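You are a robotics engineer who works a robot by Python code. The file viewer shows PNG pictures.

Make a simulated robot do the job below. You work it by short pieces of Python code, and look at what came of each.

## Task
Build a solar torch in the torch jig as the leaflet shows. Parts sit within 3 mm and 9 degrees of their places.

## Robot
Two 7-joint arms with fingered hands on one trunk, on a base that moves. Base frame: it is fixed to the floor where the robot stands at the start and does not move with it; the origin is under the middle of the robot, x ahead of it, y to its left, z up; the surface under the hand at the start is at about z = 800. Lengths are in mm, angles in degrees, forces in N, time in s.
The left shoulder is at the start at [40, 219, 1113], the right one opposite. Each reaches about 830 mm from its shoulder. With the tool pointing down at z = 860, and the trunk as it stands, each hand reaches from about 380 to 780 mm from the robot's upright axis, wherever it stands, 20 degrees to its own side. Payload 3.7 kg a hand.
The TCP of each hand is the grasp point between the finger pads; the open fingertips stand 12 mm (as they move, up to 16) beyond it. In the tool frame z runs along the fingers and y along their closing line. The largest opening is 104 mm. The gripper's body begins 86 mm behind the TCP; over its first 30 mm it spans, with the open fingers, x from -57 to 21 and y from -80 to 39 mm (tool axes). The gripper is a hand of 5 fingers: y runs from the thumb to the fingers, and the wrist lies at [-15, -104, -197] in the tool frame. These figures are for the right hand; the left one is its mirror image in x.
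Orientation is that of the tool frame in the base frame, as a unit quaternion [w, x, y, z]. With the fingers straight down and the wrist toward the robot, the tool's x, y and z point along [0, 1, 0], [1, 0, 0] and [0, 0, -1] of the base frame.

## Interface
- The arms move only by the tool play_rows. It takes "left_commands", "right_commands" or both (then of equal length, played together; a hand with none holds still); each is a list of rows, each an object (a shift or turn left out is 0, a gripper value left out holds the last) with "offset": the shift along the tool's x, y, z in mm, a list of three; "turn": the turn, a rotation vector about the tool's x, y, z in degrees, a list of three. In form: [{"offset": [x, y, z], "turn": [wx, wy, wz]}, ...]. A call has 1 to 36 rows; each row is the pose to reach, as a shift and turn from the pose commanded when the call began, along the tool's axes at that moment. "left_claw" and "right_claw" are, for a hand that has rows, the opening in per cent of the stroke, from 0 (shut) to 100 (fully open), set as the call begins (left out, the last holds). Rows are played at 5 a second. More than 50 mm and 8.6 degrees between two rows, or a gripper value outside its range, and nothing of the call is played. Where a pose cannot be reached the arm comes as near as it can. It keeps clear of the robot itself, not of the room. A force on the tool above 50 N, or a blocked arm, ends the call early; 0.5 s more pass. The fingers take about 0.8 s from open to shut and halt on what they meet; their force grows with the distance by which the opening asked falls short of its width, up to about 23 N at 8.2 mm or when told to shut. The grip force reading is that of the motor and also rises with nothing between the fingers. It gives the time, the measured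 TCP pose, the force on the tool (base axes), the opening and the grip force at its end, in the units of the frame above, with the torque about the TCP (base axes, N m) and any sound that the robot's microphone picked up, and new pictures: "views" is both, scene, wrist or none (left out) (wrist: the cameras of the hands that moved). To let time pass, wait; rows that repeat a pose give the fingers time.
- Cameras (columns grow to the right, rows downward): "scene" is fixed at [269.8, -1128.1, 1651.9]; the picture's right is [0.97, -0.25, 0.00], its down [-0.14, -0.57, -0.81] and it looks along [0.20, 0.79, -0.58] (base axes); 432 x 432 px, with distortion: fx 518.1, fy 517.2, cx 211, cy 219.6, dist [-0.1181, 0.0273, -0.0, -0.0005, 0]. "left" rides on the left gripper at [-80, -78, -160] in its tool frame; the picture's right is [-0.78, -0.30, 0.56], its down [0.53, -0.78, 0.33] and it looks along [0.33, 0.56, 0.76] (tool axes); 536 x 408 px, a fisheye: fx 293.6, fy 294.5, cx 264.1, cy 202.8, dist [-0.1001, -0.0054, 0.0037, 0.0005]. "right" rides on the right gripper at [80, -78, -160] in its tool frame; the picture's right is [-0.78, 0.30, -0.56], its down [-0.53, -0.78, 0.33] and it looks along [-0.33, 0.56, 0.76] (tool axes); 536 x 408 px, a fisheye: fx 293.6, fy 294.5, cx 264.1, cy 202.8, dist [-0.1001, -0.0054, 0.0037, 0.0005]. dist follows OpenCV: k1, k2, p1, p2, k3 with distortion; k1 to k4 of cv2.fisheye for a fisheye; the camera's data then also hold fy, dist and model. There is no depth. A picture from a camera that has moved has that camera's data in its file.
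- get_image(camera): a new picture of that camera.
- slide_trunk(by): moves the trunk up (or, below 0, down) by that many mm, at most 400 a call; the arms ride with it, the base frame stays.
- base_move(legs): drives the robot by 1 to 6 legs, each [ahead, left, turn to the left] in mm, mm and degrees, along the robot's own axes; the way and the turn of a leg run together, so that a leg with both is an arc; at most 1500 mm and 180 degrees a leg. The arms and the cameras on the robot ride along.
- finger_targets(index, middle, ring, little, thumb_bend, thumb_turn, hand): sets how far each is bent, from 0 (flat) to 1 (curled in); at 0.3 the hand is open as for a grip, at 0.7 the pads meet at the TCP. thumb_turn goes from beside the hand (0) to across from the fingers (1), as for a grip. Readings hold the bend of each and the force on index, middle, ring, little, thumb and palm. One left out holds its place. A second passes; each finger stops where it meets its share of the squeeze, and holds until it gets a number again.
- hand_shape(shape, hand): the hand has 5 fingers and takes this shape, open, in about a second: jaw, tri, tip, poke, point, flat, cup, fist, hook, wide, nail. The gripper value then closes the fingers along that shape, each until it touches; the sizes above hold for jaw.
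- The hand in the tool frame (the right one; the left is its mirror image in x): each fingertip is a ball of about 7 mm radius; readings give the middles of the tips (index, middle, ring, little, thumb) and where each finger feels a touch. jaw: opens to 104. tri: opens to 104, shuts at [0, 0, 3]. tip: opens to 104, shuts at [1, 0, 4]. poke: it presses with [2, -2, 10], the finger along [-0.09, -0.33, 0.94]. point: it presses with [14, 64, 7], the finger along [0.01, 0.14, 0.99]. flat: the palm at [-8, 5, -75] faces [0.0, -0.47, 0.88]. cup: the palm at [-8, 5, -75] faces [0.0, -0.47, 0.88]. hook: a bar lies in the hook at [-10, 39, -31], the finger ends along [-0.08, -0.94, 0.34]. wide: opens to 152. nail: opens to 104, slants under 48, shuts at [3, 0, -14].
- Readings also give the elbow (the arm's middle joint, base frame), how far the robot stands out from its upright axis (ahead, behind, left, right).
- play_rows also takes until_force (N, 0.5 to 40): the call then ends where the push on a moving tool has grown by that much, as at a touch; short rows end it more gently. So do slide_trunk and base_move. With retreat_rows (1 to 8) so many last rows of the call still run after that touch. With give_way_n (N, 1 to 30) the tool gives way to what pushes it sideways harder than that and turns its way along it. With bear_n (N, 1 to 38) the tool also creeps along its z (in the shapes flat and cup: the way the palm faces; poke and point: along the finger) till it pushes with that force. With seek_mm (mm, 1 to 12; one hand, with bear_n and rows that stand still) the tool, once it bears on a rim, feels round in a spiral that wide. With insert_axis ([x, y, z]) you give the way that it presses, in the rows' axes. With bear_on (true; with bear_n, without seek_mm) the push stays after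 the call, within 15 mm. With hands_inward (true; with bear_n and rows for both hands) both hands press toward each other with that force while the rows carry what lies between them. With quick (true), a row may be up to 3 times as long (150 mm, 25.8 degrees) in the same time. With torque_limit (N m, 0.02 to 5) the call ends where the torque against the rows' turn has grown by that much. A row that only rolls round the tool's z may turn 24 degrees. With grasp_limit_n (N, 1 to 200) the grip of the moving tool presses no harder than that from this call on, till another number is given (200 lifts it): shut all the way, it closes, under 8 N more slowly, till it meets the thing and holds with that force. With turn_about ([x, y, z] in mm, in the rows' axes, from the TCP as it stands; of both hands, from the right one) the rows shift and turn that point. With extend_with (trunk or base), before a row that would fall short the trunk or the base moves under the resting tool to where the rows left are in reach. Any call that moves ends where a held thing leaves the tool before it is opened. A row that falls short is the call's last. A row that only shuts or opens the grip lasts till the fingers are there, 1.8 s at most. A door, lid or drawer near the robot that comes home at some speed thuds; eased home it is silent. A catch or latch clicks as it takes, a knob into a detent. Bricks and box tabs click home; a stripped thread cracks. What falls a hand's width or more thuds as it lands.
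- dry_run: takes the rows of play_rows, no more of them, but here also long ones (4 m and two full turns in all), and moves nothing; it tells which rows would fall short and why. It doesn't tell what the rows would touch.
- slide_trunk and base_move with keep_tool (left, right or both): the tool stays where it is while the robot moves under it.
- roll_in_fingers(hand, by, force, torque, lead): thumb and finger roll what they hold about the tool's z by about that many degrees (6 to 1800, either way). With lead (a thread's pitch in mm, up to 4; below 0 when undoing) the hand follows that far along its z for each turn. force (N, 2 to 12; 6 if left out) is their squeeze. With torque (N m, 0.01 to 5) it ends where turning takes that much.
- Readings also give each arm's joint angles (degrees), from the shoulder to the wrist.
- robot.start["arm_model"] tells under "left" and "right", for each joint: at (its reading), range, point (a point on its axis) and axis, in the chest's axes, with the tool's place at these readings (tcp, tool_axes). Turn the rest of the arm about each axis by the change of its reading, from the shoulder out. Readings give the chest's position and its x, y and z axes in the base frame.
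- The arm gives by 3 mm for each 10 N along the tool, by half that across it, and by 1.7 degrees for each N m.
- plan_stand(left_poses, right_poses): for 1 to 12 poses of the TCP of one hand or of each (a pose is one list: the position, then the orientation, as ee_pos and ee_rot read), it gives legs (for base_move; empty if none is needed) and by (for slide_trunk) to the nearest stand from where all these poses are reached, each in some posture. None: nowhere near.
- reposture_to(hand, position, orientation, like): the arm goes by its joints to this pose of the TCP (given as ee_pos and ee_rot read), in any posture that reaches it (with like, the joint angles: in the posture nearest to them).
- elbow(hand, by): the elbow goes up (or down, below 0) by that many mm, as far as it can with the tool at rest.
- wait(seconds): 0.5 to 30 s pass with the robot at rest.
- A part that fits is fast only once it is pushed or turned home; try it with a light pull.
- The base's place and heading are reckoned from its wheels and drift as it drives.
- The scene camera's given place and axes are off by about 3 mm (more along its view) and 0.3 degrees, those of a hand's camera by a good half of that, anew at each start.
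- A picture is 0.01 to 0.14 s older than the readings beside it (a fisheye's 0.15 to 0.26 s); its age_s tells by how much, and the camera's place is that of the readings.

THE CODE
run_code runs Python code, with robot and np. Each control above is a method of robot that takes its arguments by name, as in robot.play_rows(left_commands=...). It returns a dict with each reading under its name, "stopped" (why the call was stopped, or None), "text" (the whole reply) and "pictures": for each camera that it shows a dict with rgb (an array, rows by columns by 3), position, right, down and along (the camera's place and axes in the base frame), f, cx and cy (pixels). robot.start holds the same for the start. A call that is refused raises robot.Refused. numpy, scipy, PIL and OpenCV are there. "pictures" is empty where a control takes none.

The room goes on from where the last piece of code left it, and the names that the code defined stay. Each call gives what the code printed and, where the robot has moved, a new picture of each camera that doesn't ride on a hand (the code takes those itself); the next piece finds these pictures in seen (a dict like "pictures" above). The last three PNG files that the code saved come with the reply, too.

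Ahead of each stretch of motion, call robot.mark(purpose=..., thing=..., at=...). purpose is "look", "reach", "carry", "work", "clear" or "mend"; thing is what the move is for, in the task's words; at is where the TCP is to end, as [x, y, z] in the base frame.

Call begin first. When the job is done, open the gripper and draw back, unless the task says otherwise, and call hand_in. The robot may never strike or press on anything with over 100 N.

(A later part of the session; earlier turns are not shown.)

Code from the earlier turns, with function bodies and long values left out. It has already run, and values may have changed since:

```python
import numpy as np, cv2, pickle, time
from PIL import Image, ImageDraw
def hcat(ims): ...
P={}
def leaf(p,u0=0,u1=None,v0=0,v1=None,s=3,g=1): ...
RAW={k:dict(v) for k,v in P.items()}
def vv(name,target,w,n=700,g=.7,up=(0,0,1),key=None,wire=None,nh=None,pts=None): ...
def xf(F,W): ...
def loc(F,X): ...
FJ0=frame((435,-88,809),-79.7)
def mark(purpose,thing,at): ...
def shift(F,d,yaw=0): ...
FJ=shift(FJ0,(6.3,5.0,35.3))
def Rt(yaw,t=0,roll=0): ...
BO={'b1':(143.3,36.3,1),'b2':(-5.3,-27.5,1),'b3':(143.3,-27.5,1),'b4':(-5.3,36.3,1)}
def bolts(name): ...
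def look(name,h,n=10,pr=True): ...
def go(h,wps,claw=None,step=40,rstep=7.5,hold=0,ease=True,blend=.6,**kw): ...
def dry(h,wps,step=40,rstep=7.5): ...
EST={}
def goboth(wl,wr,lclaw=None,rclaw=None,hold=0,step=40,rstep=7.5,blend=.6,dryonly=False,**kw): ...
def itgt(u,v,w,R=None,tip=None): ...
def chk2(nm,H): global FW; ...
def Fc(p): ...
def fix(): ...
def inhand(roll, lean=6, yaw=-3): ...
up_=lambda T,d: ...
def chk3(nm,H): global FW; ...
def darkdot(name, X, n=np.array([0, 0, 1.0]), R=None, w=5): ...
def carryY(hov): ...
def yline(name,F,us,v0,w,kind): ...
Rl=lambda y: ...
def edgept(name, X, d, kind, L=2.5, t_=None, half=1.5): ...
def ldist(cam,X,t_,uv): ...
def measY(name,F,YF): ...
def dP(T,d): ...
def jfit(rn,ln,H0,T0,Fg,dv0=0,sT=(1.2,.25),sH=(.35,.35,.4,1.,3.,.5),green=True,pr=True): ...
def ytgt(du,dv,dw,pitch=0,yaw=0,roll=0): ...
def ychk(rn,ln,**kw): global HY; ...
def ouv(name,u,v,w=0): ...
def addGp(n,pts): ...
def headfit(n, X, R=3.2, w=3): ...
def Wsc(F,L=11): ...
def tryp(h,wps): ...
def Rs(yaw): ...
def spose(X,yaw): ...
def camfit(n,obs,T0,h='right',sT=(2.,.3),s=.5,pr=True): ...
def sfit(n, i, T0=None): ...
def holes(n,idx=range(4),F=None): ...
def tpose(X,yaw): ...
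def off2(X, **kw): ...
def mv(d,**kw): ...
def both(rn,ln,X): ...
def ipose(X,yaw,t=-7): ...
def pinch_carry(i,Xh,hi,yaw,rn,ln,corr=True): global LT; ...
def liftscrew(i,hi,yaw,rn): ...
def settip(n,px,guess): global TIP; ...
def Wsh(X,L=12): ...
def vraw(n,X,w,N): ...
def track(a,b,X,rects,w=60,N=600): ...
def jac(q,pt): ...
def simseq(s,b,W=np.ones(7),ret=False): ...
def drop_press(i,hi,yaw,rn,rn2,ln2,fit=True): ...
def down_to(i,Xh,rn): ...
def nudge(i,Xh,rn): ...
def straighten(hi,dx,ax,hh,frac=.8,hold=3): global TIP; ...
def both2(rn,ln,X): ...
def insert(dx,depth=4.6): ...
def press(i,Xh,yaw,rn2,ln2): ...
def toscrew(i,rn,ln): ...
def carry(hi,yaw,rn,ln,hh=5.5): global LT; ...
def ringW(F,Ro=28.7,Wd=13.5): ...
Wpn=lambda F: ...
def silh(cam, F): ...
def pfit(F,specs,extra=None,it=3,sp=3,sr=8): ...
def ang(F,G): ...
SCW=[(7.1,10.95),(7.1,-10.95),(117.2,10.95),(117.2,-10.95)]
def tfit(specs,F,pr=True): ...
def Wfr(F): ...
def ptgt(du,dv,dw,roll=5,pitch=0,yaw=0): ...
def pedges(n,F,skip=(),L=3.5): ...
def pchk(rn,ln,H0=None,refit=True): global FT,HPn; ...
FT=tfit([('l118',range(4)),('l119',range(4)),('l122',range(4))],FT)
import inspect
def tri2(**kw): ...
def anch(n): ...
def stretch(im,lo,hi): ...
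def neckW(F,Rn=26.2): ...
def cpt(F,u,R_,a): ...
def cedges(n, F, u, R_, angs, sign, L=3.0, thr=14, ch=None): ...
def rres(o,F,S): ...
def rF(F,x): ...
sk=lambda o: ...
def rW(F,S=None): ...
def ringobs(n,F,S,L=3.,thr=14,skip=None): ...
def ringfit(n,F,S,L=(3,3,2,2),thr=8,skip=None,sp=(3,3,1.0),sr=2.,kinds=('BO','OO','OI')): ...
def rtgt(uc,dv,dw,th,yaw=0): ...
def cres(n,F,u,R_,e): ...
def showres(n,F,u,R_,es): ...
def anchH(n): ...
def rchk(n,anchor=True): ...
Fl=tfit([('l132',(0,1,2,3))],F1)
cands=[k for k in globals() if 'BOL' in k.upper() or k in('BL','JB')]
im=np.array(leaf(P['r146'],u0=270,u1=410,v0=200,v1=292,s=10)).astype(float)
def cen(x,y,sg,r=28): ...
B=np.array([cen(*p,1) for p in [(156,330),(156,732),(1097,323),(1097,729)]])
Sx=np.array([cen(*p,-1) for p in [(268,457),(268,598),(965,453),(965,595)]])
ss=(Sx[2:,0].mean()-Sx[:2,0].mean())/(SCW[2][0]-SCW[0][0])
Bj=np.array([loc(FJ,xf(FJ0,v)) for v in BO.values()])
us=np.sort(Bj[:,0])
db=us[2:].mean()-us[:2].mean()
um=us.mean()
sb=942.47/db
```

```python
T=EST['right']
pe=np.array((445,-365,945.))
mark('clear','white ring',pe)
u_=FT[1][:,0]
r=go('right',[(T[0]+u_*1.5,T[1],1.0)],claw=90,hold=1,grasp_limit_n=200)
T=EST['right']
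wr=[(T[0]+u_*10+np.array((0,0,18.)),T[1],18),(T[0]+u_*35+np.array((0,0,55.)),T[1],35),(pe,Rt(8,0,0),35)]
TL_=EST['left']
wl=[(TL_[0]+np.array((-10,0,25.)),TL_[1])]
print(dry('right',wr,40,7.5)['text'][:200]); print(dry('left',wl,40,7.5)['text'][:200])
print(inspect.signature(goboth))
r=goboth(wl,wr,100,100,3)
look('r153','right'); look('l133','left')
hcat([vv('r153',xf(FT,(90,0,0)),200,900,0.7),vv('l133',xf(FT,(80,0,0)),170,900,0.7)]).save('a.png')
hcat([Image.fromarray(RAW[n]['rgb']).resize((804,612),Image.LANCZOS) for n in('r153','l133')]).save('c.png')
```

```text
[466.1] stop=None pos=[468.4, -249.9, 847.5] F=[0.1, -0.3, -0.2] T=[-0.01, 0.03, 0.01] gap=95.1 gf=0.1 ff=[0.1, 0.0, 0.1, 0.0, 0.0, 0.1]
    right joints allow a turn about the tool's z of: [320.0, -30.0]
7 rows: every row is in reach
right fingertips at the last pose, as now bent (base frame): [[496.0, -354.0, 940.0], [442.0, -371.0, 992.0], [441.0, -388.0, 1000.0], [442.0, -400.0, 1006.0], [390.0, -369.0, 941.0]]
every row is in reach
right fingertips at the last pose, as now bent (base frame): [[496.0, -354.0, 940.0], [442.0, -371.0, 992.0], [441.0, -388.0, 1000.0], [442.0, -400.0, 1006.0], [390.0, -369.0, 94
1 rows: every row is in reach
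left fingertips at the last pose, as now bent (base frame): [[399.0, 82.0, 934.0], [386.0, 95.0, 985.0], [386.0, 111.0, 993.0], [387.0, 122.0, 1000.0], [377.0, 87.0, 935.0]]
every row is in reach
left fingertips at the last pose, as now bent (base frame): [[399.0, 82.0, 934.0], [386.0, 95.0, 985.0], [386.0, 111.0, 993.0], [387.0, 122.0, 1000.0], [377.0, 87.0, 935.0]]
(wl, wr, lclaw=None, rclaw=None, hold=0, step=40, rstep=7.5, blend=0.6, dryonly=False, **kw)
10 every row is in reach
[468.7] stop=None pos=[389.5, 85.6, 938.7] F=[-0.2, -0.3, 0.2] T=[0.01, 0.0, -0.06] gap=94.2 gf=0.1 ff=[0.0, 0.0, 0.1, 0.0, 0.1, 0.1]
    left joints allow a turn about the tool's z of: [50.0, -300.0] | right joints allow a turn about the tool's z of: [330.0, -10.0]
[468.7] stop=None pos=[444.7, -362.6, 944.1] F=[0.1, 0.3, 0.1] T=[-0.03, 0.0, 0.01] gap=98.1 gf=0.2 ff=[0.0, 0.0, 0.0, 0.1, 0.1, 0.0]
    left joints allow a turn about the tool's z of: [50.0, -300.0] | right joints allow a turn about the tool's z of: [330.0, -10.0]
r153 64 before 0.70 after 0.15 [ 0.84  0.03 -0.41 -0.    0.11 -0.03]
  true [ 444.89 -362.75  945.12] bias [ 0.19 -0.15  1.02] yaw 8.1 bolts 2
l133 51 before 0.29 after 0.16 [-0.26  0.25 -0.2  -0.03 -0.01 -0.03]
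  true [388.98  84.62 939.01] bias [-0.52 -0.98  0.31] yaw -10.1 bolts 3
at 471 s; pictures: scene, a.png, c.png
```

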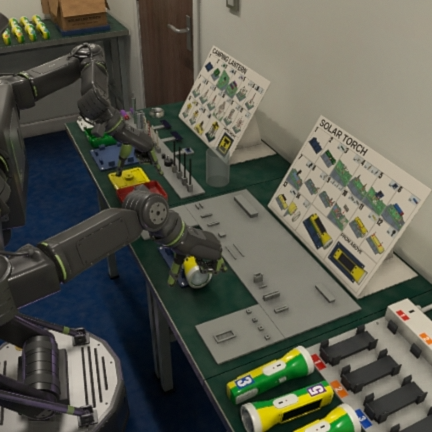

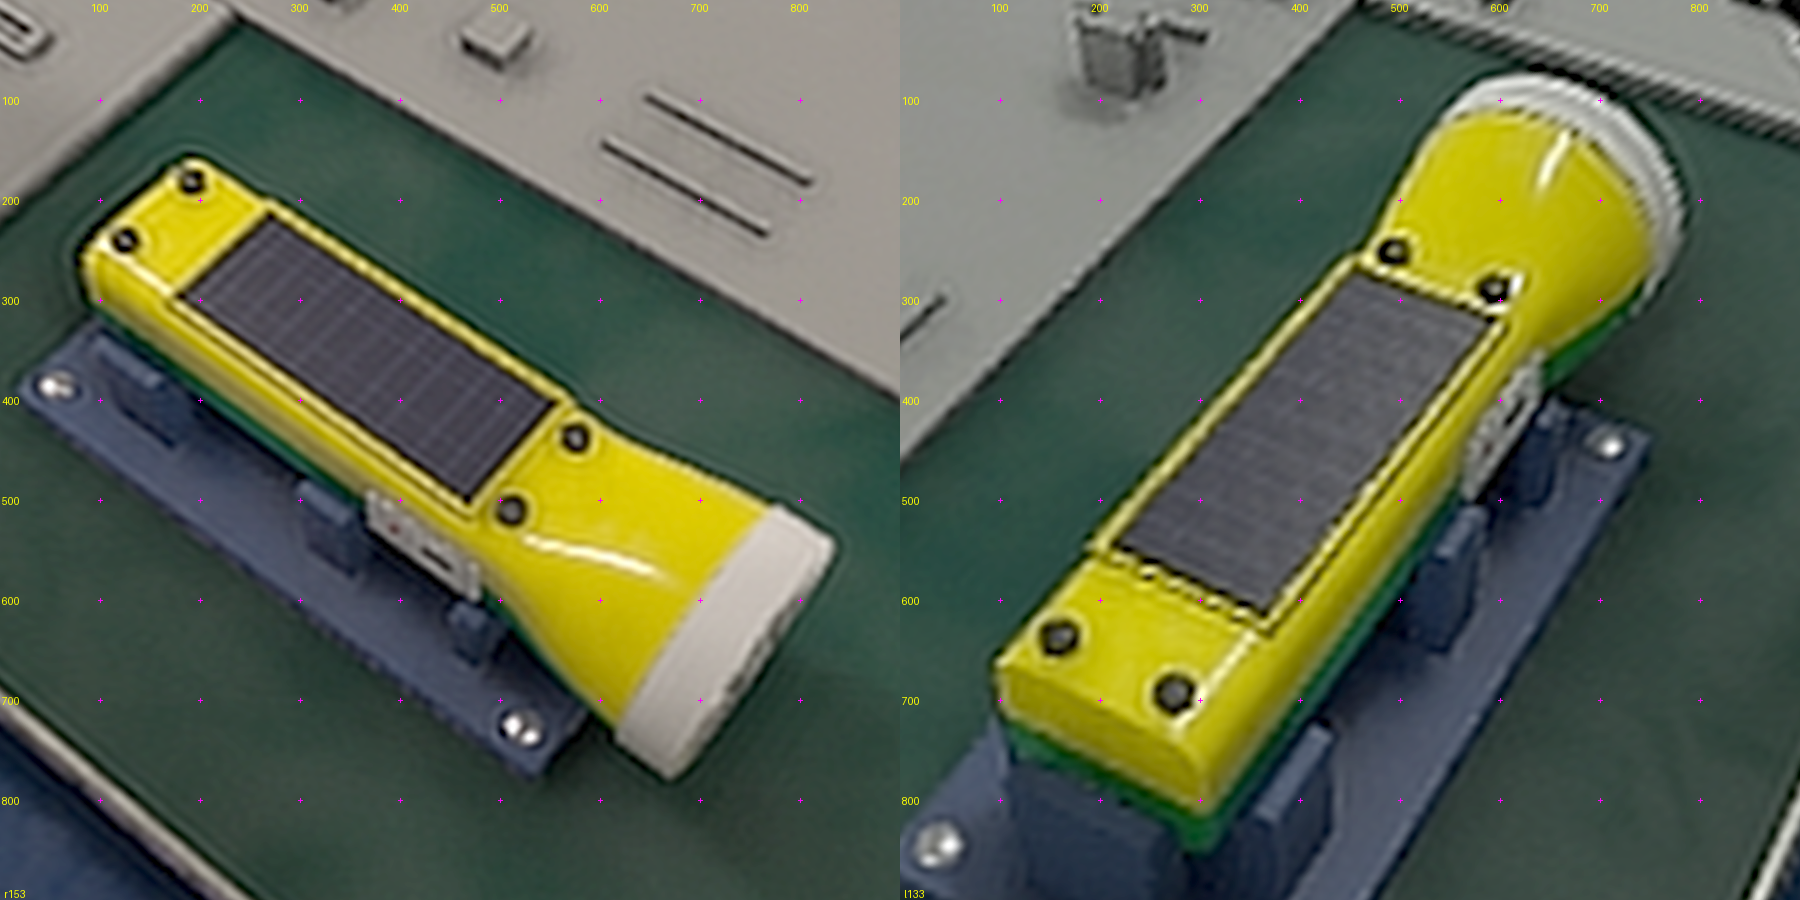

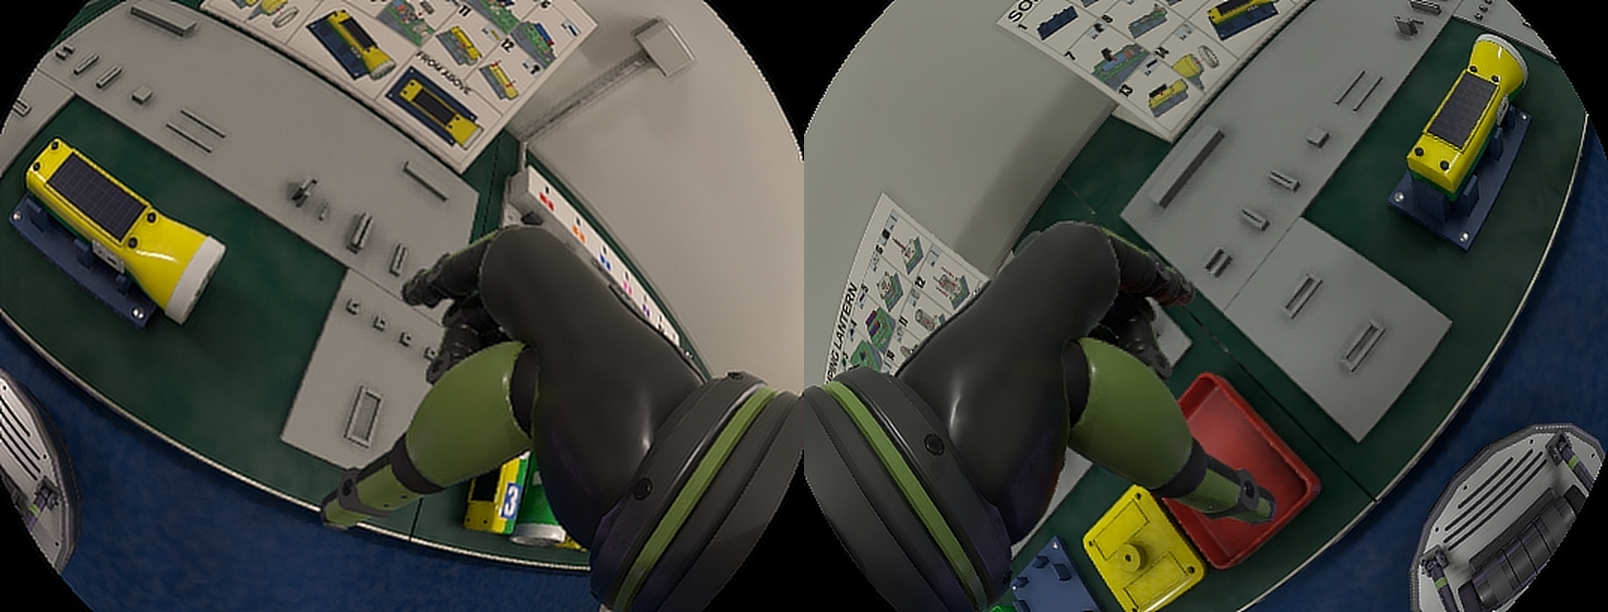

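```python
Ff=tfit([('l133',(0,1,2,3))],Fl); tfit([('r153',(0,1,2,3))],Fl)
Ff=tfit([('l133',(0,1,2,3)),('r153',(0,1,2,3))],Fl)
print('head end',np.round(loc(FJ,xf(Ff,(170,0,0))),2))
Fr_=shift(Ff,(158.3+6.4,0,0))
a=vv('r153',xf(Ff,(150,0,0)),100,800,0.7,wire=rW(Fr_)); 
b=vv('r153',np.array((590,-330,812.)),200,800,0.9)
hcat([a,b]).save('a.png')
now=robot.get_image(camera='scene')['pictures']['scene']['rgb']
hcat([Image.fromarray(x).resize((864,864),Image.LANCZOS) for x in (RAW.get('scene0',P['scene0'])['rgb'],now)]).save('b.png')
```

```text
torch in FJ: tail [ 0.14  0.8  -1.72] u=117 [117.13  -0.96  -1.72] n 4 res [ 0.2  0.  -0.1 -0.1 -0.   0.1 -0.1  0.1]
torch in FJ: tail [-0.68  0.67 -1.72] u=117 [116.31  -0.95  -1.72] n 4 res [ 0.2  0.2  0.1  0.  -0.1 -0.1 -0.1 -0. ]
torch in FJ: tail [-0.38  0.71 -1.72] u=117 [116.61  -0.97  -1.72] n 8 res [-0.   0.4 -0.2  0.2 -0.1  0.3 -0.2  0.3  0.3  0.3  0.2  0.1  0.1  0.1  0.2  0.1]
head end [169.6   -1.74  -1.72]
at 473 s; pictures: a.png, b.png
```

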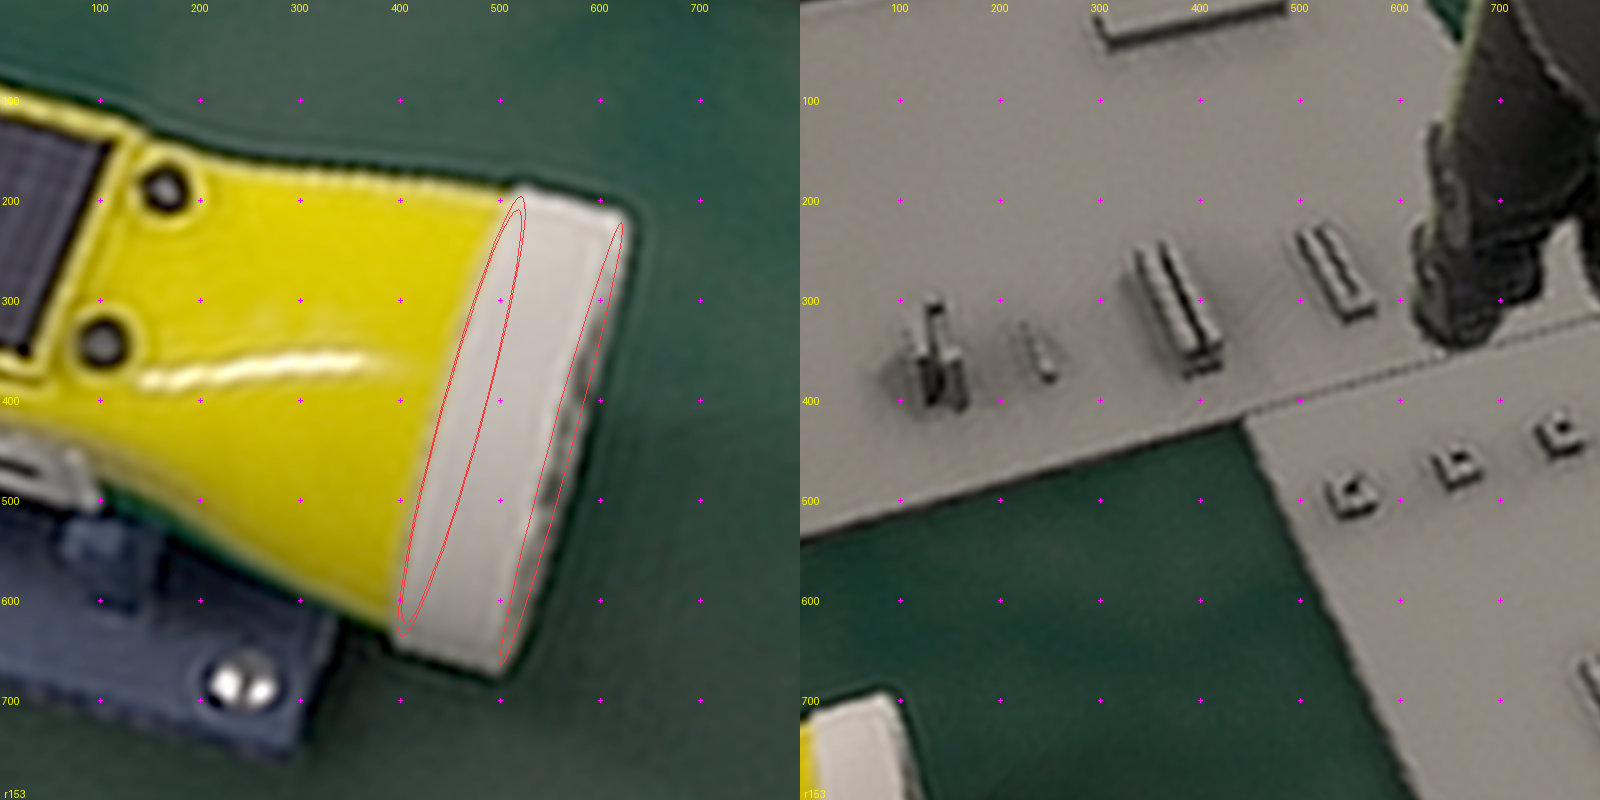

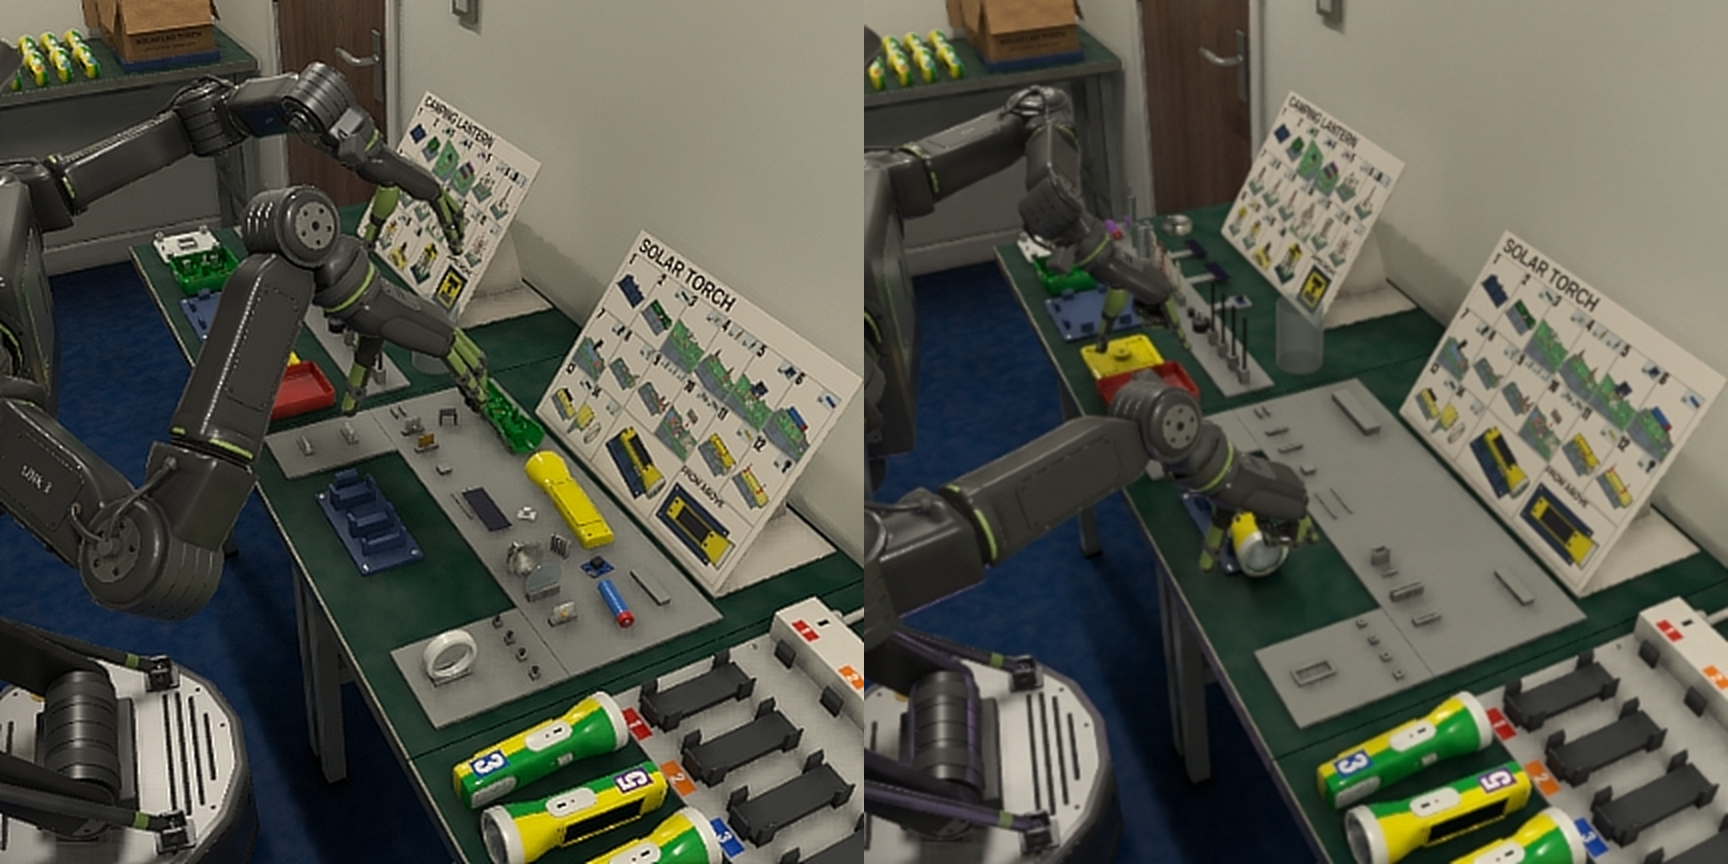

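Request:
hand_in()

```text
Handed in.
```

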